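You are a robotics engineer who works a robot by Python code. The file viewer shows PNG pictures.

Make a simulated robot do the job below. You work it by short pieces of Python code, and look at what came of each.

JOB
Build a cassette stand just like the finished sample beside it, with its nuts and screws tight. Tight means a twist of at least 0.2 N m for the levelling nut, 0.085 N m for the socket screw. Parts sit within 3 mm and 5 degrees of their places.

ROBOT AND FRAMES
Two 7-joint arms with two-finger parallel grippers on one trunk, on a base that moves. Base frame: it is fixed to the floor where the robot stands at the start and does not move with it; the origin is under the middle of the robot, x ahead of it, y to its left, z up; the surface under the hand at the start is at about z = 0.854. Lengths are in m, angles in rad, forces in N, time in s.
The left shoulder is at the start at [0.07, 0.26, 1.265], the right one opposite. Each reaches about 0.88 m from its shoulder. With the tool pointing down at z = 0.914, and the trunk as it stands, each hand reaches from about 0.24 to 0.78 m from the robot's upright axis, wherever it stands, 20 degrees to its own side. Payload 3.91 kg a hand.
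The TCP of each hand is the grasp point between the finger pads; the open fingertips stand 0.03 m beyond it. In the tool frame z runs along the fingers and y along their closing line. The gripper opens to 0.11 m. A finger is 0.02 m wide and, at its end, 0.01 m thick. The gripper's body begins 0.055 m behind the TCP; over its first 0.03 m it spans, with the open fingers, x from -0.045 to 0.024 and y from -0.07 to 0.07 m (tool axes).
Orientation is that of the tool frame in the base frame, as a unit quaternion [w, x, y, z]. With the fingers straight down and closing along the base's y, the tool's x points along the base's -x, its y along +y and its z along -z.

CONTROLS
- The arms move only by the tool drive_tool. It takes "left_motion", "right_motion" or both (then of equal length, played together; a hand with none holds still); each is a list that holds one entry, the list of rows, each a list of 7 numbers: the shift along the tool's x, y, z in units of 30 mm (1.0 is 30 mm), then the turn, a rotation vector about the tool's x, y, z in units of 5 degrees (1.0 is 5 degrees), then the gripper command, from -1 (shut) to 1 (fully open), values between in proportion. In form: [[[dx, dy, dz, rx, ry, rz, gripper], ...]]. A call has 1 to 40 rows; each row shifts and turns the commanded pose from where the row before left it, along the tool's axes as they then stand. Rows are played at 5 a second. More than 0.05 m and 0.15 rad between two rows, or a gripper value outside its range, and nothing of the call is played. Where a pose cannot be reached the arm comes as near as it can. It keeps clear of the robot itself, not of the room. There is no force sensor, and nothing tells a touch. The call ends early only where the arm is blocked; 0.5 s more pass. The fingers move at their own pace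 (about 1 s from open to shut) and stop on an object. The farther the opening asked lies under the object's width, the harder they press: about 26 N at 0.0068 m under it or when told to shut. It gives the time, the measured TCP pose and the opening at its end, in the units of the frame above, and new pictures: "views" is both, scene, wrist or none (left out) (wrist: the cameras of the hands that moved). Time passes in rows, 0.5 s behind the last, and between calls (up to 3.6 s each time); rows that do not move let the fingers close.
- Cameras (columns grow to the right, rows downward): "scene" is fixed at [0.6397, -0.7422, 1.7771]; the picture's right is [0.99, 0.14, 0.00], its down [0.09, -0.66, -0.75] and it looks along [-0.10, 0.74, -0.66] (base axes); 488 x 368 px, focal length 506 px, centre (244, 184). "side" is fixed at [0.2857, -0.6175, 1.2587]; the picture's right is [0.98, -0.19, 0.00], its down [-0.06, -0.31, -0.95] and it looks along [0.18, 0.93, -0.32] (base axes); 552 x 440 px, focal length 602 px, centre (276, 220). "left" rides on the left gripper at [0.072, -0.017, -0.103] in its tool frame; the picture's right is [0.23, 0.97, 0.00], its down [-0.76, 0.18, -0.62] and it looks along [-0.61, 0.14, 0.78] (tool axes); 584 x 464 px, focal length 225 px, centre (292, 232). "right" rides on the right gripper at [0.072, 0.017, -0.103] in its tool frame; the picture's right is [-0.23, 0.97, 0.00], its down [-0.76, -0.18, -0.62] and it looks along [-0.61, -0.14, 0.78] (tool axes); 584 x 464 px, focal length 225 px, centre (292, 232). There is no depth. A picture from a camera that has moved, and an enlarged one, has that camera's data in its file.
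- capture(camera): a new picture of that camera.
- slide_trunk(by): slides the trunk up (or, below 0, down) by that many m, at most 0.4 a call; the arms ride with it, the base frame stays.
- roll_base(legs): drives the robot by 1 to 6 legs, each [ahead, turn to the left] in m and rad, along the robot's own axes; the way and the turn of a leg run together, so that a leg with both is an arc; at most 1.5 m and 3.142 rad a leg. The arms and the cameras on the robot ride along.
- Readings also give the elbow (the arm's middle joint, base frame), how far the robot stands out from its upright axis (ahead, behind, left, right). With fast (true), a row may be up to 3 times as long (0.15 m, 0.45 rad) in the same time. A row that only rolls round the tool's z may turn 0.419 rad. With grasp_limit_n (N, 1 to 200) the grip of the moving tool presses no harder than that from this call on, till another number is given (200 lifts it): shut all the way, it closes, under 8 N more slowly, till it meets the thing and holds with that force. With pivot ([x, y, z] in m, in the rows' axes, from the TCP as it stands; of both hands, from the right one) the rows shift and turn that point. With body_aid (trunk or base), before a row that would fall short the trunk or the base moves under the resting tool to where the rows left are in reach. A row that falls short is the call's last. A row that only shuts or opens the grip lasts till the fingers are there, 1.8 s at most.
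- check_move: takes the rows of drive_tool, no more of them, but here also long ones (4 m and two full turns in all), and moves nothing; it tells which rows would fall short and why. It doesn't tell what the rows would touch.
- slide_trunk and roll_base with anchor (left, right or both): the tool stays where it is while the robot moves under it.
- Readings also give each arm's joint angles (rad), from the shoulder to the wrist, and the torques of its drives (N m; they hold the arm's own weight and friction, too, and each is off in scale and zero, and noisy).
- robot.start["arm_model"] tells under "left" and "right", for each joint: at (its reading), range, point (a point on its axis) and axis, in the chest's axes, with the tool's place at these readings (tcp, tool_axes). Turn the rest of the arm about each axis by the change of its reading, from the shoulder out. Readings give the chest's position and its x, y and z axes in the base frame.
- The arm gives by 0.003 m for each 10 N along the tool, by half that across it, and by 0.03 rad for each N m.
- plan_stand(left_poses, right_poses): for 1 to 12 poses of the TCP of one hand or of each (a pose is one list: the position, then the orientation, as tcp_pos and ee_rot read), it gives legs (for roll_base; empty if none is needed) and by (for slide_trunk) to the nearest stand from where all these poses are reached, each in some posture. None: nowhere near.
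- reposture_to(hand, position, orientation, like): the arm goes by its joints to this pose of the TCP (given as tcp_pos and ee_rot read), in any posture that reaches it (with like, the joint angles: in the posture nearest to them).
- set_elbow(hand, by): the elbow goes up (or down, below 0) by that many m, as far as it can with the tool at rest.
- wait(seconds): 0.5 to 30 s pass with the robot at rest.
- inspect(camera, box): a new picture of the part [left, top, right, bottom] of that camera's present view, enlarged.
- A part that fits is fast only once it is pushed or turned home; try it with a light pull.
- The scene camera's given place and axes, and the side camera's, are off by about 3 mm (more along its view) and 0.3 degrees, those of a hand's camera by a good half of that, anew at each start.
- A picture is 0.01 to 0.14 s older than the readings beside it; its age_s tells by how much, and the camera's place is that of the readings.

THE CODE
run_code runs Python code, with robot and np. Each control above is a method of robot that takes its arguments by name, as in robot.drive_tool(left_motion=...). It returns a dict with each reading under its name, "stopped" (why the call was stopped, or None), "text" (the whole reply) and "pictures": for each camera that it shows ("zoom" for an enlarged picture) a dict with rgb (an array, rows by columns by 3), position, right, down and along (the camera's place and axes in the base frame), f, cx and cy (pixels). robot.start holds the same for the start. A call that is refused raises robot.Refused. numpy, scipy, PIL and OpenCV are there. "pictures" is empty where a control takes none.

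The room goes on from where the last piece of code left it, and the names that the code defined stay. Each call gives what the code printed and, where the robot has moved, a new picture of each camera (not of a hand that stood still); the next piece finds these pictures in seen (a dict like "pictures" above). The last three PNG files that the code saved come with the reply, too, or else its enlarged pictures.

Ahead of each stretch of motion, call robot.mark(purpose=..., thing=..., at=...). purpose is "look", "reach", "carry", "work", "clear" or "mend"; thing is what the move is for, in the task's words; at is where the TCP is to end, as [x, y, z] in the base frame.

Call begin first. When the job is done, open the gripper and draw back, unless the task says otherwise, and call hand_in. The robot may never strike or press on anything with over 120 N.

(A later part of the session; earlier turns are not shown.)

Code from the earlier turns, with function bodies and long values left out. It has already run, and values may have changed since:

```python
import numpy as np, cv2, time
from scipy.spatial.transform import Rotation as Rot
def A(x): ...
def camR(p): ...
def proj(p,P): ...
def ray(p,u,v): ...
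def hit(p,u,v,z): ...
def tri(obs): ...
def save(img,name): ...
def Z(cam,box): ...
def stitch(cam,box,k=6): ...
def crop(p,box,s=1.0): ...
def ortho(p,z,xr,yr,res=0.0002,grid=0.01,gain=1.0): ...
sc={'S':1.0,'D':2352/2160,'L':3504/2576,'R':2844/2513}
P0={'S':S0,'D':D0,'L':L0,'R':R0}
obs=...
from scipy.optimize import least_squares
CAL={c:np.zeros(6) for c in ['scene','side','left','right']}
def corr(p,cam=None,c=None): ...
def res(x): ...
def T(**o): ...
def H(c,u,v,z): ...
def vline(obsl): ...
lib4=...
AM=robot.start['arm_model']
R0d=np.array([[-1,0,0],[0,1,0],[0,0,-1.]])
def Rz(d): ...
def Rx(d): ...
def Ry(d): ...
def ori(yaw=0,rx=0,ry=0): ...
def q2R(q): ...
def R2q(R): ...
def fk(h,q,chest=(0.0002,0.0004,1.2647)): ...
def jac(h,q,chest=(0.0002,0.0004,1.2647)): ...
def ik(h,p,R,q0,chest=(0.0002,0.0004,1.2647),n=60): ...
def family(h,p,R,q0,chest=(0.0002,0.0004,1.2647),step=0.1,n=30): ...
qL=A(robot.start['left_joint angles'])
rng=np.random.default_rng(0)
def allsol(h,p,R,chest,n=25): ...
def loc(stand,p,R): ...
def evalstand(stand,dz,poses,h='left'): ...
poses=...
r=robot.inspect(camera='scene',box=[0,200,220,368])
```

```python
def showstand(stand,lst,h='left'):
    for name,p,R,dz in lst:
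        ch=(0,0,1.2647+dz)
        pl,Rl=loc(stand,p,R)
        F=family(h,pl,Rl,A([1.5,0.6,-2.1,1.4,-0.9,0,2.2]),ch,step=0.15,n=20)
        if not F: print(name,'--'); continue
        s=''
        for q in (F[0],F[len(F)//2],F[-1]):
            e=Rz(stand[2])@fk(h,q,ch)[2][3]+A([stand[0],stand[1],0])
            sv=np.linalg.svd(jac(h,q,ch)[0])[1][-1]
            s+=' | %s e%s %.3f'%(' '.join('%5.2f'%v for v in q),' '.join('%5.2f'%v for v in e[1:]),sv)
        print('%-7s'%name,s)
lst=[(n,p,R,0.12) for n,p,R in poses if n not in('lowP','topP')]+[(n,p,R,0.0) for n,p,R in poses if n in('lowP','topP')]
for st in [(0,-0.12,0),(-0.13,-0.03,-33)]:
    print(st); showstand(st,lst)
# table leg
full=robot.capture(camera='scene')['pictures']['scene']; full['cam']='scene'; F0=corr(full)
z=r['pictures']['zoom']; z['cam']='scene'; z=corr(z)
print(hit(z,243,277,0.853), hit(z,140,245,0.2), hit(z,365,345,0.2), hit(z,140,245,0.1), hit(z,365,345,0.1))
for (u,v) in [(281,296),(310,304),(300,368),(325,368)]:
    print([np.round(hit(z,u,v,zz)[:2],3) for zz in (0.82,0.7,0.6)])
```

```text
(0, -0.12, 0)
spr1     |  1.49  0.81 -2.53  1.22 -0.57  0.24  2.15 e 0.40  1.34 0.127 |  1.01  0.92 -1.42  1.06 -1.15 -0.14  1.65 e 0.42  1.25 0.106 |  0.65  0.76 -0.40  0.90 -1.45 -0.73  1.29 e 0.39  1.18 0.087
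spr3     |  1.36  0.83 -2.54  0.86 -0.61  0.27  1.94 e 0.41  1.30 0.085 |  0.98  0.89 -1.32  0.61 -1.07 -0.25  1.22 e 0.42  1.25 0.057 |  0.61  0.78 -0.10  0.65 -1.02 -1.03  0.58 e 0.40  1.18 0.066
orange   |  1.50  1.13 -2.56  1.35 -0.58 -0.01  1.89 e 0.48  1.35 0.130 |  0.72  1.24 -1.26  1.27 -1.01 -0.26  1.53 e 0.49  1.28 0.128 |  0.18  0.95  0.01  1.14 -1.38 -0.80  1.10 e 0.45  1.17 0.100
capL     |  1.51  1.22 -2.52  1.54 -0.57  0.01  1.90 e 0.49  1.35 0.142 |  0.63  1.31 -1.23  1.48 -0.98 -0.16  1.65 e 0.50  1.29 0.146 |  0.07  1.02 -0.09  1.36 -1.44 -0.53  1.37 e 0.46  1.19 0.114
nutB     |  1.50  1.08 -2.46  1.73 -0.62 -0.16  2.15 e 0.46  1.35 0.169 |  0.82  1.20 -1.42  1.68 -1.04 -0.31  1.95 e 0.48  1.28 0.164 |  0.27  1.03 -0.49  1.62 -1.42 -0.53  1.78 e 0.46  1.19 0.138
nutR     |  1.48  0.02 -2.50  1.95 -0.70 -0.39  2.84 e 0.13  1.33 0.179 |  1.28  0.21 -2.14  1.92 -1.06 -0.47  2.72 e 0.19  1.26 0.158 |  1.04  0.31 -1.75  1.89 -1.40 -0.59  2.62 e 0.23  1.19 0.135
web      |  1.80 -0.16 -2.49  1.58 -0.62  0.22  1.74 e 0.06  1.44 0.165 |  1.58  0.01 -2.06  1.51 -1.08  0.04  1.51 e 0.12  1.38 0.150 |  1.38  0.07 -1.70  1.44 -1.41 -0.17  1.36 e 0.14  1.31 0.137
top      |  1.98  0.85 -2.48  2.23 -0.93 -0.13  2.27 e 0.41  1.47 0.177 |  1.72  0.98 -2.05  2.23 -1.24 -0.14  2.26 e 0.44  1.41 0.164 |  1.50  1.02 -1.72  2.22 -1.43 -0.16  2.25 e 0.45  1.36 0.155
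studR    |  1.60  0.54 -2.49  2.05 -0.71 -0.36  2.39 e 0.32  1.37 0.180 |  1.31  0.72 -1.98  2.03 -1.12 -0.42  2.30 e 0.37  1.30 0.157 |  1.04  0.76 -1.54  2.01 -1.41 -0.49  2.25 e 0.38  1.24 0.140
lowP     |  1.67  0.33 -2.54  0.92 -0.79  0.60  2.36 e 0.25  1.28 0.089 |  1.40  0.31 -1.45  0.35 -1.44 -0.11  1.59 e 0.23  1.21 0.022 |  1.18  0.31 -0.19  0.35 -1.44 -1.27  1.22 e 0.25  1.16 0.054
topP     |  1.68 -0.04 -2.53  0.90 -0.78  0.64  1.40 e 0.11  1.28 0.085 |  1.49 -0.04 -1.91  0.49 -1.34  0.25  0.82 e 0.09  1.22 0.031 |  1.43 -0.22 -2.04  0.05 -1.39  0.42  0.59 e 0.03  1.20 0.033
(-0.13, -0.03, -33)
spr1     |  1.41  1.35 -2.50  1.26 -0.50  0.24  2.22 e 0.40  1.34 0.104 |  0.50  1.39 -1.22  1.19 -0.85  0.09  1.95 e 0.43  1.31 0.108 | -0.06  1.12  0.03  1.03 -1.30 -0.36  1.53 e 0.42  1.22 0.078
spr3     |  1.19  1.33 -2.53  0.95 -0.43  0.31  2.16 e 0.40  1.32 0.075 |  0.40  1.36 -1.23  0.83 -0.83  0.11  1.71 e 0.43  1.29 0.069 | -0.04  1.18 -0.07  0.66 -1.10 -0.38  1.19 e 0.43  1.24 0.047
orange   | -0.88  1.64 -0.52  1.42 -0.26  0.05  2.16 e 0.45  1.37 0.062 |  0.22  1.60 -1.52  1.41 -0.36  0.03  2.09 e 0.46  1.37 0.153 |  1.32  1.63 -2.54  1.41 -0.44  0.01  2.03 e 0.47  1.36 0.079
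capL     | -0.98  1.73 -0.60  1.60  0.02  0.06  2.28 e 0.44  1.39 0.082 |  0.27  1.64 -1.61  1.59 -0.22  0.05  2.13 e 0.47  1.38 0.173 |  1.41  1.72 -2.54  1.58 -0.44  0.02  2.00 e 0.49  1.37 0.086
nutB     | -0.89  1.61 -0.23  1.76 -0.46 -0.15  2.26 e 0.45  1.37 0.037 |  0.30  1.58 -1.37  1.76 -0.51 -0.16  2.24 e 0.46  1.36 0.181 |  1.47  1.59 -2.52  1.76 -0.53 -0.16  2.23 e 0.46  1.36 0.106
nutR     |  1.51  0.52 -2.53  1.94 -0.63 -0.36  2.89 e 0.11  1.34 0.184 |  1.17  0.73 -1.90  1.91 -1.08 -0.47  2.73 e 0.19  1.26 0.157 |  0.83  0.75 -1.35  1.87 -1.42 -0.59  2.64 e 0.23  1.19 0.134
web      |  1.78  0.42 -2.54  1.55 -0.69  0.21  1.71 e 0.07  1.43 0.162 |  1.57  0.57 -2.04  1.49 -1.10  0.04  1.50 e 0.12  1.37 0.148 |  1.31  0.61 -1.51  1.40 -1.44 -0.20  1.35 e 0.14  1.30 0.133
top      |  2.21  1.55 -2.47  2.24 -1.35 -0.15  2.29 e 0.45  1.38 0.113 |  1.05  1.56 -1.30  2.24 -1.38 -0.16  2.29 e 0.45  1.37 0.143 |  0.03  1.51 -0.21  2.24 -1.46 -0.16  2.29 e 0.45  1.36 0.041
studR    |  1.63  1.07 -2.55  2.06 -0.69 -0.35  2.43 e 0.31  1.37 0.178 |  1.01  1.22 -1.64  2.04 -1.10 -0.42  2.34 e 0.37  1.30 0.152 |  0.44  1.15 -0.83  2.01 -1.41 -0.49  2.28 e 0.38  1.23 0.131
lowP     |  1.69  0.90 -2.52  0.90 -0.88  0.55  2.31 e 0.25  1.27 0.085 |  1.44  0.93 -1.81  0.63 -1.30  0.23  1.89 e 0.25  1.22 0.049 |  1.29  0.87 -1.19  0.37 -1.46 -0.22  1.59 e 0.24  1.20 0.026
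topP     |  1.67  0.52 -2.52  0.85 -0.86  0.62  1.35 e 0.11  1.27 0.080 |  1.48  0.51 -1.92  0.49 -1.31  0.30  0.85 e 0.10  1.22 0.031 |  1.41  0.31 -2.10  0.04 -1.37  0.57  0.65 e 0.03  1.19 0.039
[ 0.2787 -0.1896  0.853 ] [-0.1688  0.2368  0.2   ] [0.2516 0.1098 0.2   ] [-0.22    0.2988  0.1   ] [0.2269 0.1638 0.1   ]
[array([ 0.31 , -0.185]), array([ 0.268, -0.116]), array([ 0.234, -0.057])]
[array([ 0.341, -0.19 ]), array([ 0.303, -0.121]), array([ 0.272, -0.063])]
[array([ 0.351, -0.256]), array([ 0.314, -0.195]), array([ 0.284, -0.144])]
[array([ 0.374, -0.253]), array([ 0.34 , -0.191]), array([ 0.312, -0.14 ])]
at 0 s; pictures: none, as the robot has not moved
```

```python
lst=[(n,p,R,0.14) for n,p,R in poses if n not in('lowP','topP')]+[(n,p,R,0.0) for n,p,R in poses if n in('lowP','topP')]
lst+=[('hi1',[.37,.236,1.08],ori(-30),0.16),('hi2',[.42,.31,1.08],ori(0),0.16),('hi3',[.42,.16,1.08],ori(-90),0.16),('hi4',[.38,.42,1.08],ori(0),0.16),('lowP8',[.665,.241,.905],ori(),0.08),('topP8',[.668,.025,.913],ori(-76),0.08),('nutB8',[.369,.38,.889],ori(),0.08),('spr3_8',[.4885,.5586,.889],ori(0,14),0.08)]
for st in [(-0.06,-0.075,-20)]:
    print(st); showstand(st,lst)
def basepath(legs):
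    x=y=t=0
    for s,a in legs:
        if abs(a)<1e-9: x+=s*np.cos(t); y+=s*np.sin(t)
        else:
            x+=s/a*(np.sin(t+a)-np.sin(t)); y-=s/a*(np.cos(t+a)-np.cos(t)); t+=a
        print(round(x,3),round(y,3),round(np.degrees(t),1))
basepath([[-0.22,0],[0.06,-0.62],[0.12,0.27]])
print(robot.check_move(left_motion=[[[0,3,3,0,0,0,0]]])['text'])
```

```text
(-0.06, -0.075, -20)
spr1     |  1.38  1.17 -2.46  1.28 -0.51  0.18  2.18 e 0.41  1.35 0.125 |  0.62  1.23 -1.17  1.18 -0.99 -0.07  1.79 e 0.44  1.29 0.113 |  0.18  0.92  0.07  1.01 -1.42 -0.68  1.34 e 0.41  1.19 0.092
spr3     |  1.25  1.16 -2.56  0.97 -0.45  0.24  2.09 e 0.41  1.33 0.089 |  0.63  1.22 -1.28  0.82 -0.91 -0.07  1.53 e 0.44  1.28 0.076 |  0.18  1.03  0.00  0.71 -1.10 -0.69  0.94 e 0.43  1.22 0.065
orange   |  1.32  1.45 -2.54  1.40 -0.43 -0.03  1.98 e 0.48  1.36 0.101 |  0.27  1.49 -1.29  1.38 -0.59 -0.08  1.84 e 0.49  1.35 0.140 | -0.54  1.33 -0.14  1.33 -0.86 -0.22  1.61 e 0.50  1.31 0.071
capL     |  1.31  1.52 -2.49  1.57 -0.39 -0.01  1.97 e 0.49  1.37 0.107 |  0.19  1.54 -1.29  1.56 -0.47 -0.03  1.92 e 0.49  1.36 0.158 | -0.76  1.44 -0.17  1.55 -0.63 -0.07  1.82 e 0.50  1.35 0.052
nutB     |  1.40  1.38 -2.52  1.76 -0.47 -0.20  2.19 e 0.46  1.36 0.137 |  0.36  1.44 -1.26  1.74 -0.69 -0.25  2.08 e 0.48  1.33 0.178 | -0.42  1.15 -0.03  1.69 -1.13 -0.43  1.86 e 0.48  1.25 0.114
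nutR     |  1.44  0.29 -2.53  1.95 -0.64 -0.44  2.90 e 0.11  1.33 0.178 |  1.18  0.50 -2.04  1.92 -1.05 -0.53  2.75 e 0.19  1.26 0.152 |  0.86  0.57 -1.51  1.88 -1.42 -0.66  2.63 e 0.23  1.19 0.126
web      |  1.74  0.20 -2.49  1.62 -0.68  0.12  1.75 e 0.07  1.44 0.169 |  1.52  0.36 -2.01  1.56 -1.11 -0.04  1.55 e 0.12  1.37 0.155 |  1.30  0.41 -1.61  1.49 -1.41 -0.23  1.42 e 0.14  1.31 0.141
top      |  2.03  1.25 -2.55  2.29 -1.07 -0.23  2.30 e 0.43  1.44 0.141 |  1.52  1.36 -1.86  2.29 -1.31 -0.23  2.30 e 0.45  1.39 0.148 |  1.05  1.36 -1.30  2.29 -1.46 -0.24  2.30 e 0.45  1.36 0.135
studR    |  1.54  0.84 -2.54  2.07 -0.64 -0.43  2.42 e 0.31  1.37 0.175 |  1.07  1.04 -1.77  2.05 -1.10 -0.50  2.32 e 0.37  1.29 0.145 |  0.61  1.00 -1.08  2.03 -1.44 -0.58  2.26 e 0.38  1.23 0.125
lowP     |  1.72  0.76 -2.47  1.08 -0.88  0.45  2.35 e 0.28  1.28 0.106 |  1.53  0.82 -1.96  0.94 -1.22  0.22  2.09 e 0.29  1.24 0.087 |  1.33  0.82 -1.41  0.80 -1.45 -0.10  1.88 e 0.29  1.20 0.072
topP     |  1.73  0.35 -2.53  1.07 -0.78  0.53  1.46 e 0.13  1.30 0.107 |  1.58  0.42 -2.07  0.92 -1.17  0.30  1.15 e 0.14  1.25 0.083 |  1.43  0.43 -1.57  0.74 -1.43 -0.04  0.91 e 0.15  1.21 0.066
hi1      |  2.03  1.28 -2.55  2.36 -1.08 -0.27  2.34 e 0.44  1.46 0.129 |  1.51  1.37 -1.87  2.36 -1.32 -0.26  2.35 e 0.45  1.41 0.139 |  1.03  1.38 -1.31  2.36 -1.45 -0.26  2.35 e 0.46  1.38 0.126
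hi2      |  2.09  1.47 -2.47  2.08 -1.21 -0.14  2.48 e 0.48  1.43 0.129 |  1.19  1.51 -1.48  2.08 -1.33 -0.16  2.47 e 0.48  1.41 0.160 |  0.39  1.46 -0.59  2.07 -1.44 -0.18  2.46 e 0.48  1.38 0.108
hi3      |  1.95  0.94 -2.52  2.23 -0.92 -0.19  1.47 e 0.35  1.49 0.174 |  1.69  1.07 -2.09  2.23 -1.20 -0.20  1.45 e 0.38  1.43 0.162 |  1.37  1.12 -1.63  2.22 -1.43 -0.22  1.44 e 0.39  1.38 0.150
hi4      | -0.45  2.09 -0.73  2.01 -0.30  0.05  2.30 e 0.43  1.57 0.140 |  0.77  1.77 -1.29  1.97 -1.05 -0.05  2.13 e 0.51  1.46 0.166 |  1.95  1.81 -2.13  1.94 -1.42 -0.15  2.06 e 0.52  1.39 0.144
lowP8    |  1.54  0.68 -2.56  0.94 -0.65  0.50  2.45 e 0.25  1.31 0.095 |  1.19  0.71 -1.34  0.53 -1.31 -0.12  1.70 e 0.26  1.24 0.044 |  0.90  0.61 -0.03  0.49 -1.34 -1.17  1.19 e 0.26  1.18 0.059
topP8    |  1.53  0.31 -2.49  0.87 -0.75  0.50  1.40 e 0.11  1.30 0.085 |  1.28  0.31 -1.45  0.41 -1.32 -0.13  0.66 e 0.10  1.24 0.031 |  1.07  0.31 -0.40  0.41 -1.32 -1.06  0.24 e 0.13  1.20 0.054
nutB8    |  1.65  1.56 -2.47  1.90 -0.78 -0.23  2.16 e 0.49  1.32 0.121 |  0.49  1.56 -1.29  1.89 -0.79 -0.24  2.15 e 0.49  1.32 0.172 | -0.64  1.52 -0.11  1.89 -0.86 -0.25  2.13 e 0.50  1.31 0.030
spr3_8   |  1.49  1.31 -2.47  1.12 -0.72  0.12  1.90 e 0.45  1.31 0.099 |  0.64  1.36 -1.17  1.02 -1.04 -0.14  1.58 e 0.46  1.26 0.093 |  0.12  1.14  0.00  0.90 -1.30 -0.64  1.19 e 0.45  1.19 0.073
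-0.22 0.0 0.0
-0.164 -0.018 -35.5
-0.058 -0.074 -20.1
every row is in reach
at 0 s; pictures: scene, side
```

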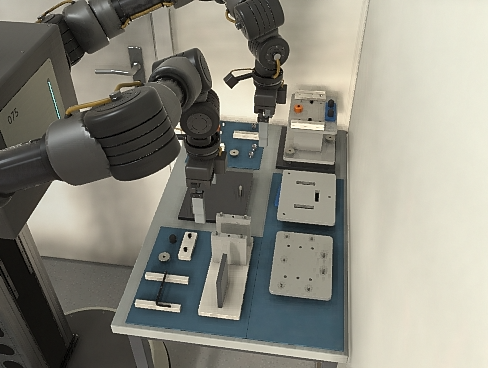

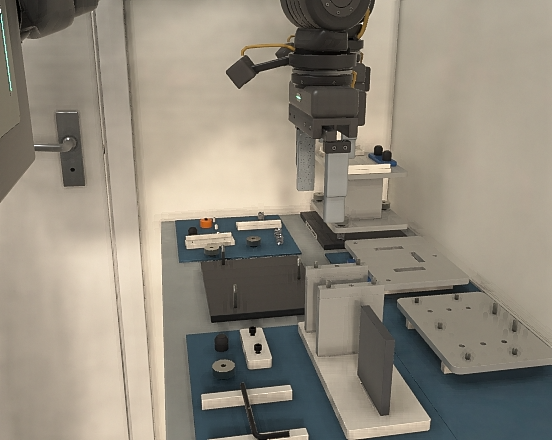

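```python
basepath([[-0.235,0],[0.07,-0.83],[0.125,0.48]])
robot.mark(purpose='reach',thing='spring (stand so that the elbow clears the wall)',at=[0.535,-0.047,1.225])
r=robot.slide_trunk(by=0.13); print(r['text'])
r=robot.roll_base(legs=[[-0.235,0],[0.07,-0.83],[0.125,0.48]]); print(r['text'])
LAST=r
```

```text
-0.235 0.0 0.0
-0.173 -0.027 -47.6
-0.07 -0.096 -20.1
t: 2.2
left_tcp_pos: [0.5547, 0.259, 1.2238]
left_ee_rot: [-0.001, 0.001, 1.0, 0.0]
left_width: 0.11
left_joint angles: [1.934, 0.55, -1.868, 1.644, -1.447, 0.3, 2.639]
left_joint torques: [24.34, -0.82, 7.34, -1.44, -0.04, -0.06, -0.02]
left_elbow: [0.3896, 0.4326, 1.5048]
right_tcp_pos: [0.4584, 0.0, 1.2197]
right_ee_rot: [0.0, 0.0, 1.0, 0.0]
right_width: 0.1101
right_joint angles: [1.944, 0.01, -1.759, 1.752, -1.321, 0.335, -2.964]
right_joint torques: [23.52, 1.55, 7.83, -3.62, 0.23, 0.18, 0.04]
right_elbow: [0.4257, -0.235, 1.526]
trunk travel left (down, up): [-0.905, 0.035]
robot x, y, heading: [0.0021, 0.0047, -0.0]
stands out: [0.607, 0.284, 0.509, 0.323]
chest position: [0.0008, 0.0002, 1.3952]
chest axes: [[1.0, 0.0, -0.0006], [0.0, 1.0, -0.0002], [0.0006, 0.0002, 1.0]]
t: 8.2
left_tcp_pos: [0.5353, -0.0347, 1.2249]
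left_ee_rot: [0.0, 0.169, 0.986, 0.0]
left_width: 0.11
left_joint angles: [1.934, 0.55, -1.864, 1.646, -1.45, 0.3, 2.639]
left_joint torques: [23.93, -1.13, 7.2, -1.53, 0.07, -0.06, -0.04]
left_elbow: [0.4366, 0.1839, 1.5075]
right_tcp_pos: [0.3595, -0.246, 1.2215]
right_ee_rot: [0.0, 0.167, 0.986, 0.0]
right_width: 0.1101
right_joint angles: [1.946, 0.009, -1.758, 1.754, -1.321, 0.335, -2.962]
right_joint torques: [23.0, 1.93, 7.68, -3.44, 0.21, 0.09, 0.11]
right_elbow: [0.2525, -0.4554, 1.5288]
trunk travel left (down, up): [-0.905, 0.035]
robot x, y, heading: [-0.0732, -0.0944, -0.345]
stands out: [0.605, 0.284, 0.51, 0.323]
chest position: [-0.0724, -0.0958, 1.3927]
chest axes: [[0.9435, -0.3315, 0.0001], [0.3315, 0.9435, -0.0005], [0.0001, 0.0004, 1.0]]
at 8 s; pictures: scene, right, left, side
```

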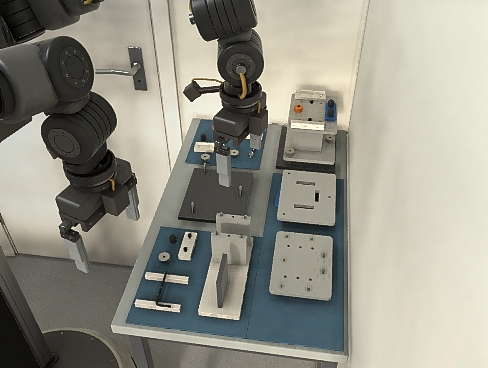

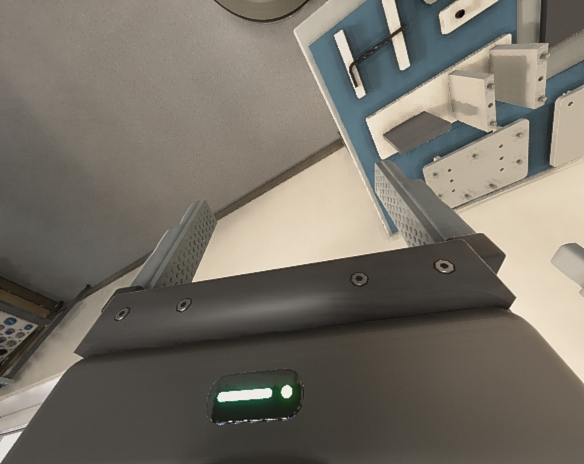

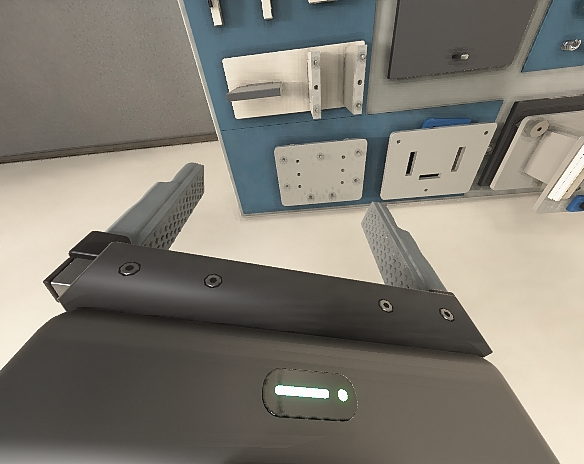

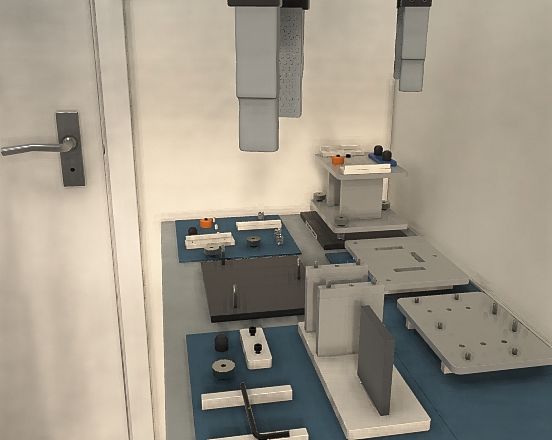

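```python
print(LAST['left_tcp_pos'],LAST['left_ee_rot'],LAST['left_joint angles'])
lib5=r'''
def grab(cam,box,k=6):
    p=stitch(cam,[int(b) for b in box],k); p['cam']=cam; return p
'''
open('lib5.py','w').write(lib5); exec(lib5)
S2=grab('scene',[165,110,285,230]); D2=grab('side',[165,135,420,335]); L2=grab('left',[200,0,584,220],k=4)
save(S2['rgb'],'S2.png'); save(D2['rgb'],'D2.png'); save(L2['rgb'],'L2.png')
```

```text
[0.5353, -0.0347, 1.2249] [0.0, 0.169, 0.986, 0.0] [1.934, 0.55, -1.864, 1.646, -1.45, 0.3, 2.639]
at 8 s; pictures: S2.png, D2.png, L2.png
```

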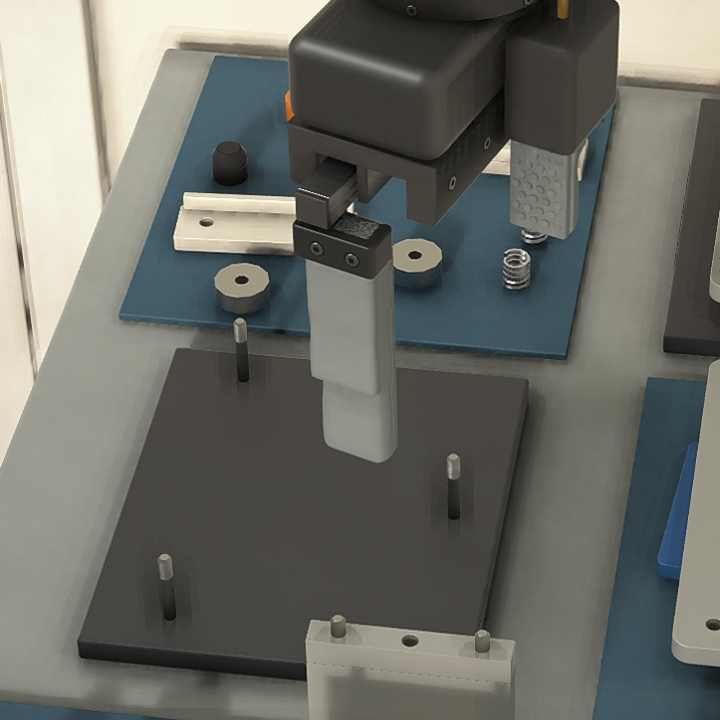

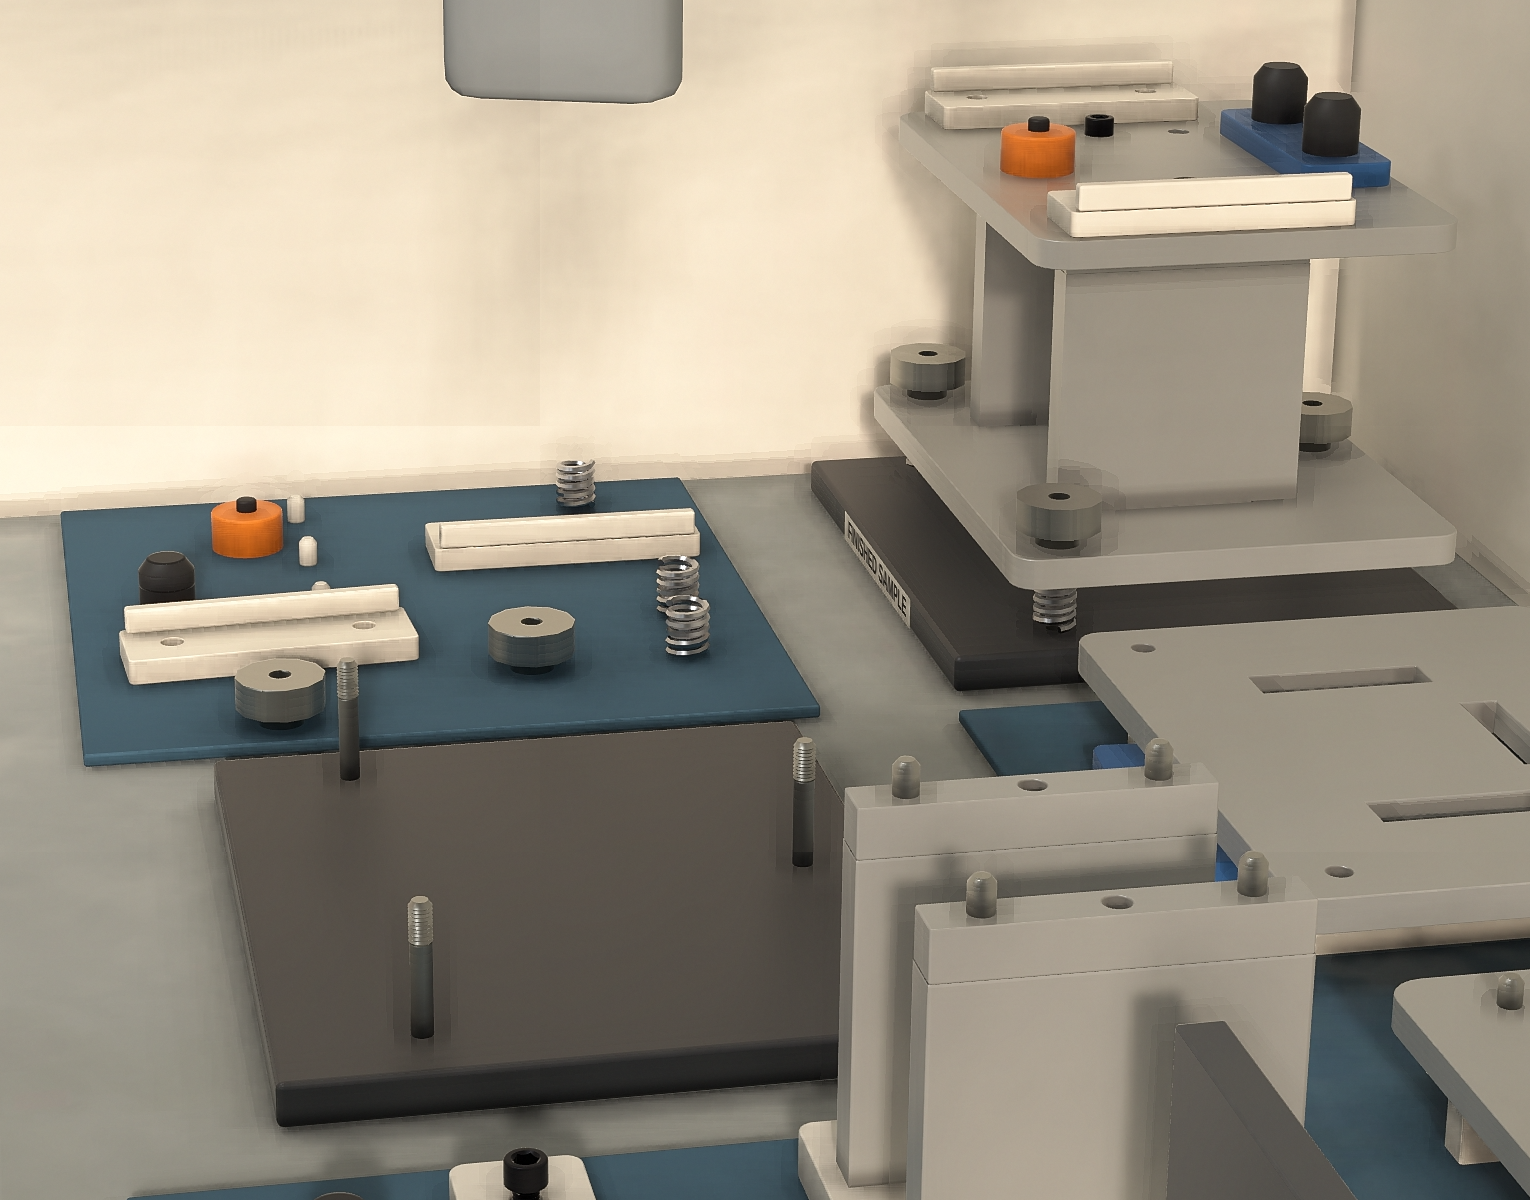

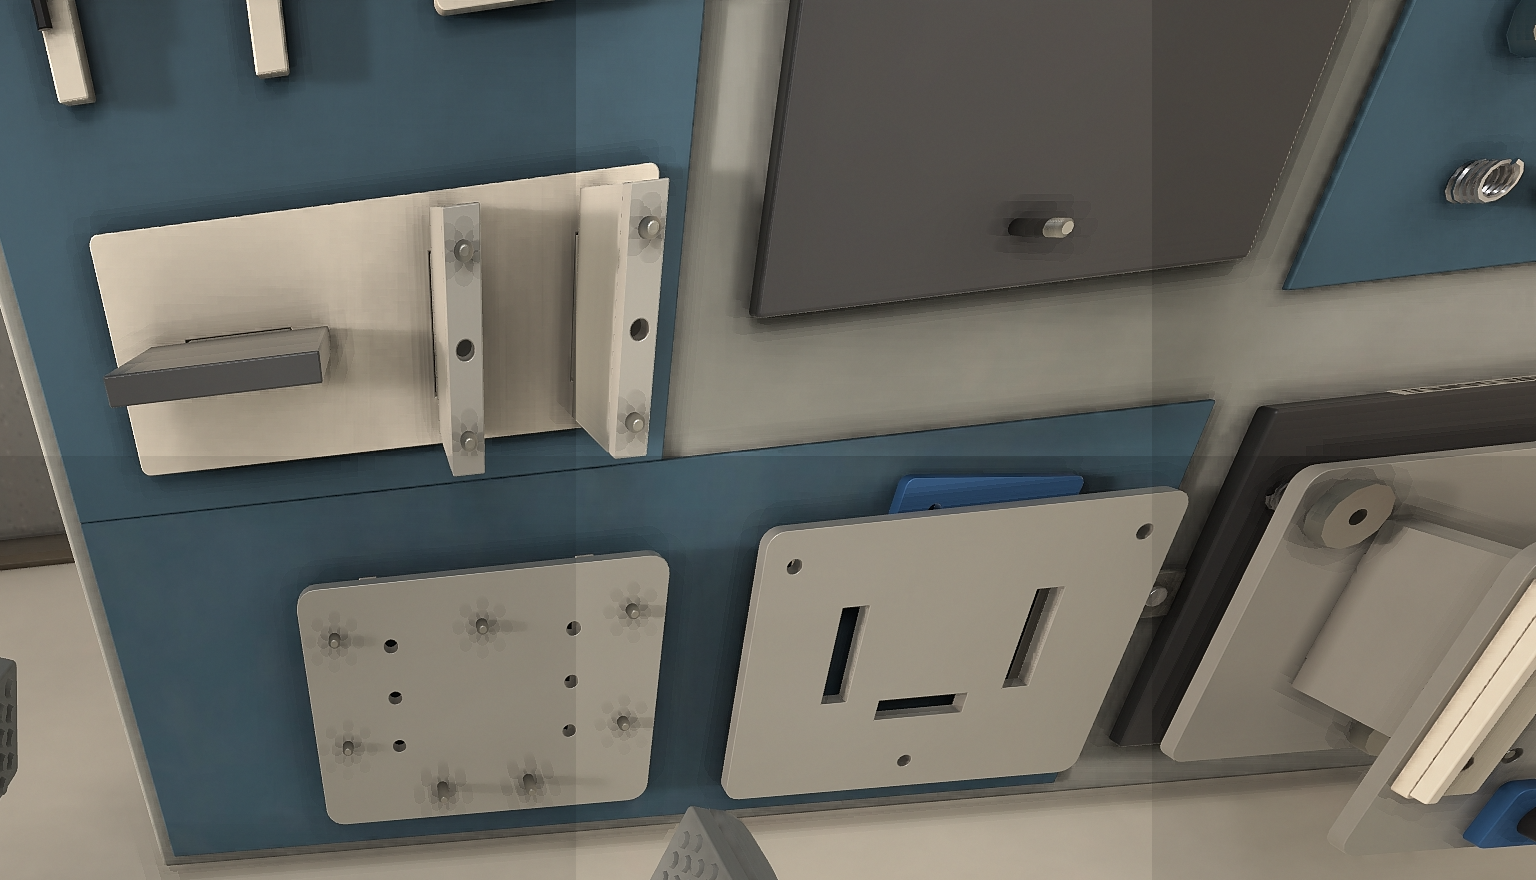

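```python
lib6=r'''
from scipy.sparse import lil_matrix
PIC={}; OBS=[]; MAP={}; PN={}; FLAT=[]
def meta(p): return {k:p[k] for k in ('position','right','down','along','f','cx','cy','cam')}
def addpic(name,p): PIC[name]=meta(p); PN.setdefault(name,np.zeros(6))
def addobs(name,d,s=1.0,sig=1.5):
    global OBS
    OBS=[o for o in OBS if not(o[0]==name and o[1] in d)]
    for k,(u,v) in d.items(): OBS.append((name,k,u*s,v*s,sig))
def cpic(name,p=None):
    """calibrated picture; p may be another enlargement from the same pose"""
    m=PIC[name]; q=corr(m,c=CAL[m['cam']]+PN[name])
    if p is not None:
        q=dict(q); q.update(f=p['f'],cx=p['cx'],cy=p['cy'],rgb=p['rgb'])
    return q
CAMS=['scene','side','left','right']
def BA(verbose=True):
    cnt={}
    for o in OBS: cnt.setdefault(o[1],set()).add(o[0] if PIC[o[0]]['cam'] in('left','right') else PIC[o[0]]['cam'])
    pts=[k for k in cnt if len(cnt[k])>=2]; ix={k:i for i,k in enumerate(pts)}
    hp=[n for n in PIC if PIC[n]['cam'] in('left','right')]; hx={n:i for i,n in enumerate(hp)}
    for k in pts:
        if k not in MAP: MAP[k]=tri([(cpic(o[0]),o[2],o[3]) for o in OBS if o[1]==k])[0]
    by={}
    for o in OBS:
        if o[1] in ix: by.setdefault(o[0],[]).append((ix[o[1]],o[2],o[3],o[4]))
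    by={n:A(v) for n,v in by.items()}
    n0=24+6*len(hp)
    fl=[[ix[g] for g in grp if g in ix] for grp in FLAT]; fl=[g for g in fl if len(g)>1]
    def res(x):
        X=x[n0:].reshape(-1,3); r=[]
        for n,a in by.items():
            i=CAMS.index(PIC[n]['cam']); c=x[6*i:6*i+6]
            if n in hx: c=c+x[24+6*hx[n]:30+6*hx[n]]
            r.append(((proj(corr(PIC[n],c=c),X[a[:,0].astype(int)])-a[:,1:3])/a[:,3:4]).ravel())
        for i in range(4): r.append(x[6*i:6*i+6]/((1 if i<2 else .55)*A([.003,.003,.005,.005,.005,.005])))
        r.append((x[24:n0].reshape(-1,6)/A([.001,.001,.001,.0015,.0015,.0015])).ravel())
        for g in fl: r.append((X[g,2]-X[g,2].mean())/0.0002)
        return np.concatenate(r)
    x0=np.concatenate([CAL[c] for c in CAMS]+[PN[n] for n in hp]+[MAP[k] for k in pts])
    s=least_squares(res,x0,loss='soft_l1',f_scale=2.0,x_scale=0.001,max_nfev=30)
    for i,c in enumerate(CAMS): CAL[c]=s.x[6*i:6*i+6].copy()
    for n in hp: PN[n]=s.x[24+6*hx[n]:30+6*hx[n]].copy()
    for k in pts: MAP[k]=s.x[n0+3*ix[k]:n0+3*ix[k]+3].copy()
    if verbose:
        print('rms',np.sqrt(np.mean(s.fun**2)).round(2))
        for c in CAMS: print(c,np.round(CAL[c][:3]*1000,2),np.round(np.degrees(CAL[c][3:]),3))
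        for n in hp[-4:]: print(n,np.round(PN[n][:3]*1000,2),np.round(np.degrees(PN[n][3:]),3))
        for o in OBS:
            if o[1] in ix:
                e=proj(cpic(o[0]),MAP[o[1]])-A(o[2:4])
                if np.linalg.norm(e)>3*o[4]: print('  out',o[0],o[1],e.round(1))
def mm(x): return np.round(A(x)*1000,1)
'''
open('lib6.py','w').write(lib6); exec(lib6)
for c,n in dict(S='S0',D='D0',L='L0',R='R0').items():
    addpic(n,P0[c]); addobs(n,{k:o[c] for k,o in obs.items() if c in o and k not in('sOr','sScrL')},sc[c],sig=1.5)
for n,p in dict(S2=S2,D2=D2,L2=L2).items(): addpic(n,p)
addobs('S2',dict(studF=(453,457),studR=(165,557),studL=(240,321),nutA=(415,255),nutB=(241,280),railN1=(206,222),capL=(229,148),W1=(410,641),H2=(713,624),matLn=(120,316),spr1=(516,256)))
addobs('D2',dict(studF=(805,740),studR=(420,899),studL=(346,661),nutA=(532,621),nutB=(280,674),railN1=(172,641),railN2=(364,625),capL=(166,556),W1=(1032,785),W2=(1117,902),H1=(1143,648),H2=(1339,871),sNutR=(1058,496),sNutL=(928,353),sNutF=(1312,403),sRailL1=(975,97),sRailL2=(1146,90),matLn=(85,761),orange=(246,499)))
addobs('L2',dict(studF=(1068,227),W1=(639,329),W2=(465,349),H1=(1144,531),H2=(794,566),H3=(903,760),T1=(573,628),T2=(571,681),T3=(569,730),T4=(391,646),T5=(395,698),T6=(399,745),sNutR=(1357,517),matFc=(1215,400),matRc=(663,458)),sig=1.0)
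addobs('L0',dict(railN2=(2137,56)),sc['L'])
FLAT[:]=[['H1','H2','H3'],['T1','T2','T3','T4','T5','T6'],['W1','W2'],['matLc','matFc','matRc','matRn','matLn'],['studF','studR','studL'],['nutA','nutR','nutB'],['sNutR','sNutL','sNutF'],['railN1','railN2'],['sRailL1','sRailL2']]
BA()
for k in MAP: print(k,mm(MAP[k]))
```

```text
rms 0.34
scene [ 2.16 -1.39 -4.71] [ 0.148 -0.13   0.229]
side [ 0.32 -0.36  0.53] [-0.172  0.058 -0.13 ]
left [-0.27 -1.53 -1.14] [ 0.028 -0.059 -0.011]
right [0.49 0.1  0.76] [-0.033  0.073  0.153]
L0 [-0.28 -0.24 -0.38] [ 0.011 -0.022  0.026]
R0 [0.18 0.04 0.1 ] [-0.01   0.021  0.042]
L2 [ 0.18 -0.27  0.22] [-0.003  0.005 -0.029]
H1 [615.3 321.5 883.3]
H2 [613.7 162.3 883.3]
H3 [725.7 240.7 883.3]
T1 [632.9  58.7 882. ]
T2 [660.7  58.4 882. ]
T3 [688.5  58.2 882. ]
T4 [632.  -32.8 882. ]
T5 [659.9 -33.1 882. ]
T6 [687.6 -33.2 881.9]
W1 [501.6  63.9 956.9]
W2 [501.1   4.2 956.8]
studF [493.1 235.  898.6]
nutA [449.  410.2 870.7]
nutR [346.1  -3.  870.7]
sNutR [610.9 393.  906.8]
sNutF [722.9 471.2 906.8]
scr1 [392.2  67.2 877.5]
scr2 [391.9  23.3 877.5]
sRailL1 [625.  546.  998.5]
sRailL2 [685.1 545.6 998.5]
sW1 [631.9 518.2 990.5]
matLc [528.6 362.1 854.5]
matFc [569.1 351.6 854.7]
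matRc [566.1 103.3 854.7]
matRn [308.2 105.8 854.7]
key5 [362.7 -91.2 872.5]
studR [381.4 156.2 898.6]
sNutL [612.4 552.6 906.8]
studL [382.1 315.5 898.6]
nutB [368.9 379.9 870.7]
railN1 [340.5 431.4 864.1]
capL [342.5 480.6 874.6]
matLn [310.7 363.9 854.6]
railN2 [400.  434.6 864.1]
at 8 s; pictures: none, as the robot has not moved
```

```python
for nm,rr,pp in [('start',robot.start,robot.start['pictures']),('now',LAST,seen)]:
    for h in('left','right'):
        p=pp[h]; R=q2R(rr[h+'_ee_rot'])
        print(nm,h,mm(R.T@(A(p['position'])-A(rr[h+'_tcp_pos']))),(camR(p)@R).round(4).tolist(), p['position'])
for h in('left','right'):
    print(h,mm(AM[h]['tcp']),AM[h]['tool_axes'])
r=robot.capture(camera='left'); print(r['text']); print(r.keys()); print(r['pictures']['left']['position'])
```

```text
start left [  72.7  -15.  -102.9] [[0.2295, 0.9733, -0.0011], [-0.7617, 0.1789, -0.6227], [-0.6059, 0.1438, 0.7825]] [0.4819 0.2431 1.1977]
start right [  71.7   16.5 -103.1] [[-0.2281, 0.9737, 0.0005], [-0.7617, -0.1781, -0.6229], [-0.6064, -0.1425, 0.7823]] [0.3849 0.0179 1.1939]
now left [  71.7  -15.2 -102.1] [[0.2283, 0.9735, 0.0], [-0.7617, 0.1786, -0.6228], [-0.6063, 0.1423, 0.7823]] [ 0.4626 -0.0251  1.327 ]
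now right [  72.7   16.9 -101.6] [[-0.2292, 0.9733, 0.0007], [-0.7612, -0.1788, -0.6233], [-0.6065, -0.1434, 0.7819]] [ 0.2964 -0.2061  1.3231]
left [ 553.2  260.1 -170.3] [[-1.0, -0.0002, 0.0001], [-0.0002, 1.0, 0.0001], [-0.0001, 0.0001, -1.0]]
right [ 456.6    0.9 -174.3] [[-1.0, -0.0002, -0.0003], [-0.0002, 1.0, 0.0001], [0.0003, 0.0001, -1.0]]
taken
dict_keys(['stopped', 'text', 'taken', 'pictures'])
[ 0.4626 -0.0251  1.327 ]
at 8 s; pictures: none, as the robot has not moved
```

```python
lib7=r'''
from scipy.spatial.transform import Slerp
def _on(M):
    U,_,Vt=np.linalg.svd(A(M)); return U@Vt
MT={'left':A([0.0717,-0.0168,-0.103]),'right':A([0.0717,0.0168,-0.103])}
MC={'left':_on([[0.2280,0.9737,0],[-0.7618,0.1784,-0.6228],[-0.6064,0.1420,0.7824]]),
    'right':_on([[-0.2280,0.9737,0],[-0.7618,-0.1784,-0.6228],[-0.6064,-0.1420,0.7824]])}
def toolpose(p,h=None):
    h=h or p['cam']
    R=_on(camR(p)).T@MC[h]
    return A(p['position'])-R@MT[h],R
def now(h='left'):
    return toolpose(robot.capture(camera=h)['pictures'][h],h)
def eul(R):
    """yaw, lean about x, lean about y in degrees (as in ori)"""
    e=Rot.from_matrix(R@R0d.T).as_euler('zxy',degrees=True); return np.round(e,2)
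CMD={}; GRIP={'left':0.11,'right':0.11}
def W(p,R=None,w=None,v=0.2,rad=0.03): return dict(p=A(p),R=R,w=w,v=v,rad=rad)
def dense(h,wps):
    p0,Rs=CMD[h]
    P=[p0]+[w['p'] for w in wps]; n=len(P)
    L=[np.linalg.norm(P[i+1]-P[i]) for i in range(n-1)]
    us=np.linspace(0,n-1,200*(n-1)+1); pts=[]
    rr=[0]+[min(wps[i-1]['rad'],0.5*L[i-1] if i>1 else 0.9*L[i-1],0.5*L[i] if i<n-2 else 0.9*L[i]) for i in range(1,n-1)]+[0]
    for u in us:
        i=min(int(u),n-2); f=u-i; s=f*L[i]; q=P[i]+f*(P[i+1]-P[i])
        for j,d in ((i,s),(i+1,s-L[i])):
            if rr[j]>1e-6 and abs(d)<rr[j]:
                a=P[j]+(P[j-1]-P[j])*rr[j]/L[j-1]; b=P[j]+(P[j+1]-P[j])*rr[j]/L[j]; t=(d+rr[j])/(2*rr[j])
                q=(1-t)**2*a+2*t*(1-t)*P[j]+t*t*b
        pts.append(q)
    pts=A(pts)
    Lk=np.r_[0,np.cumsum(np.maximum(L,1e-4))]; su=np.interp(us,np.arange(n),Lk)
    ks=[0]+[i+1 for i,w in enumerate(wps) if w['R'] is not None]; Rk=[Rs]+[w['R'] for w in wps if w['R'] is not None]
    if ks[-1]!=n-1: ks.append(n-1); Rk.append(Rk[-1])
    Rd=Slerp(Lk[ks],Rot.from_matrix(A(Rk)))(np.clip(su,0,Lk[-1]))
    ks=[0]+[i+1 for i,w in enumerate(wps) if w['w'] is not None]; wk=[GRIP[h]]+[w['w'] for w in wps if w['w'] is not None]
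    wd=np.interp(su,Lk[ks],wk)
    vd=A([wps[min(int(u),n-2)]['v'] for u in us])
    return pts,Rd,wd,vd
def sample(h,wps,wmax=0.62,acc=0.5):
    pts,Rd,wd,vd=dense(h,wps)
    dp=np.linalg.norm(np.diff(pts,axis=0),axis=1); da=(Rd[:-1].inv()*Rd[1:]).magnitude()
    ds=np.maximum(np.maximum(dp,da*0.15),1e-9)
    vm=ds/np.maximum(np.maximum(dp/vd[:-1],da/wmax),1e-9)
    v=np.r_[0,np.minimum(vm[:-1],vm[1:]),0]
    for i in range(1,len(v)): v[i]=min(v[i],np.sqrt(v[i-1]**2+2*acc*ds[i-1]))
    for i in range(len(v)-2,-1,-1): v[i]=min(v[i],np.sqrt(v[i+1]**2+2*acc*ds[i]))
    t=np.r_[0,np.cumsum(2*ds/np.maximum(v[:-1]+v[1:],1e-9))]
    N=max(1,int(np.ceil(t[-1]/0.2-1e-6))); out=[]
    for k in range(1,N+1):
        x=np.interp(t[-1]*k/N,t,np.arange(len(t))); i=min(int(x),len(t)-2); f=x-i
        R=(Rd[i]*Rot.from_rotvec(f*(Rd[i].inv()*Rd[i+1]).as_rotvec())).as_matrix()
        out.append((pts[i]+f*(pts[i+1]-pts[i]),R,wd[i]+f*(wd[i+1]-wd[i])))
    return out
def torows(h,seq,start=None):
    p,R=start or CMD[h]; rows=[]
    for p2,R2,w in seq:
        rows.append([float(x) for x in np.r_[R.T@(p2-p)/0.03,Rot.from_matrix(R.T@R2).as_rotvec(degrees=True)/5,np.clip(2*w/0.11-1,-1,1)]])
        p,R=p2,R2
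    return rows
LOG=[]
def report(r,h='left'):
    p,R=now(h); pc,Rc=CMD[h]
    print('t %.1f'%r['t'],'stopped:',r['stopped'],'| tcp',mm(p),eul(R),'| err',np.round((p-pc)*1000,2),np.round(Rot.from_matrix(R@Rc.T).as_rotvec(degrees=True),2),'| w',r[h+'_width'])
    print('   q',r[h+'_joint angles'],'tq',r[h+'_joint torques'],'elbow',r[h+'_elbow'],'trunk',r['trunk travel left (down, up)'][1])
    LOG.append((r['t'],h,p,R,pc,Rc,r[h+'_joint angles'],r[h+'_joint torques'],r[h+'_width']))
def play(h,seq,check=True,quiet=False,**kw):
    global LAST
    for i in range(0,len(seq),40):
        part=seq[i:i+40]; rows=torows(h,part)
        if check:
            c=robot.check_move(**{h+'_motion':[rows]})['text']
            if 'every row is in reach' not in c: raise RuntimeError('check: '+c)
        r=robot.drive_tool(**{h+'_motion':[rows]},**kw); LAST=r
        CMD[h]=(part[-1][0].copy(),part[-1][1].copy()); GRIP[h]=part[-1][2]
        if not quiet or r['stopped']: report(r,h)
        if r['stopped']: print(r['text']); raise RuntimeError('stopped')
    return r
def go(wps,h='left',**kw): return play(h,sample(h,wps),**kw)
def hold(w,n=1,h='left',at=None):
    p,R=at or CMD[h]; return [(p.copy(),R.copy(),w)]*n
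def predict(seq,h='left'):
    """elbow track by a plain least-norm model"""
    r=LAST; q=A(r[h+'_joint angles']); M=A(r['chest axes']).T; c=A(r['chest position']); E=[]
    for p,R,w in seq:
        q,e=ik(h,M.T@(p-c),M.T@R,q,(0,0,0)); E.append(np.r_[M@fk(h,q,(0,0,0))[2][3]+c,e])
    E=A(E); print('rows',len(seq),'max elbow y %.3f'%E[:,1].max(),'max ik err %.4f'%E[:,3].max(),'end q',q.round(2),'end elbow',E[-1,:3].round(3))
'''
open('lib7.py','w').write(lib7); exec(lib7)
CMD['left']=now('left'); CMD['right']=now('right'); print(mm(CMD['left'][0]),eul(CMD['left'][1]))
spr1=A([.4985,.412]); 
seq=sample('left',[W([.500,.36,1.02],None,None),W([*spr1,0.97],ori(-15),0.028),W([*spr1,0.927],v=0.1)])
predict(seq)
robot.mark(purpose='reach',thing='spring',at=[.4985,.412,.889])
r=play('left',seq)
```

```text
[ 535.8  -33.1 1224. ] [-19.43   0.    -0.  ]
rows 17 max elbow y 0.435 max ik err 0.0000 end q [ 1.4   1.27 -2.21  1.27 -0.78  0.16  1.74] end elbow [0.321 0.417 1.351]
t 12.5 stopped: None | tcp [497.5 412.  928.8] [-15.18  -0.14  -0.2 ] | err [-0.95 -0.02  1.76] [-0.14 -0.2  -0.18] | w 0.0277
   q [1.407, 1.278, -2.203, 1.292, -0.789, 0.15, 1.737] tq [12.13, 2.99, 4.62, -1.46, 0.1, 0.04, -0.07] elbow [0.3188, 0.4209, 1.3515] trunk 0.035
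at 13 s; pictures: scene, left, side
```

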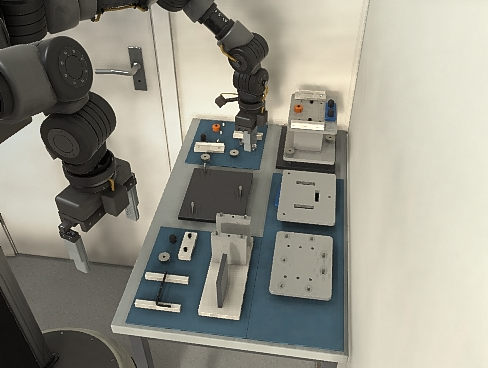

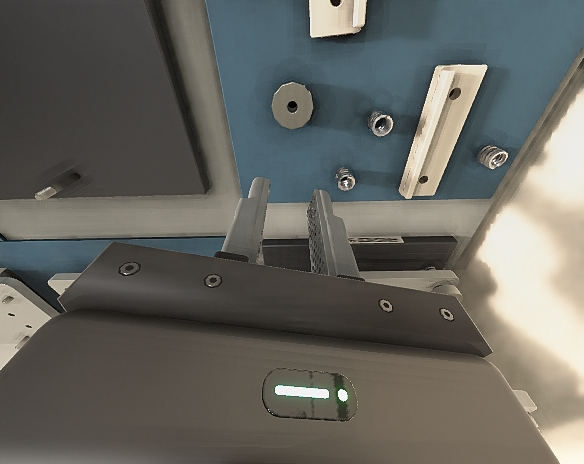

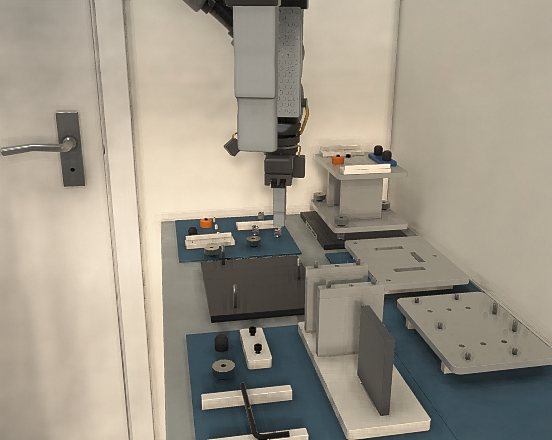

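```python
L3=grab('left',[215,0,525,260],k=6); save(L3['rgb'],'L3.png')
D3=grab('side',[235,140,325,260]); save(cv2.resize(D3['rgb'],None,fx=1.5,fy=1.5,interpolation=cv2.INTER_CUBIC),'D3.png')
print(now('left')[0], LAST['left_tcp_pos'])
```

```text
[0.4975 0.412  0.9288] [0.4965, 0.4095, 0.9287]
at 13 s; pictures: L3.png, D3.png
```

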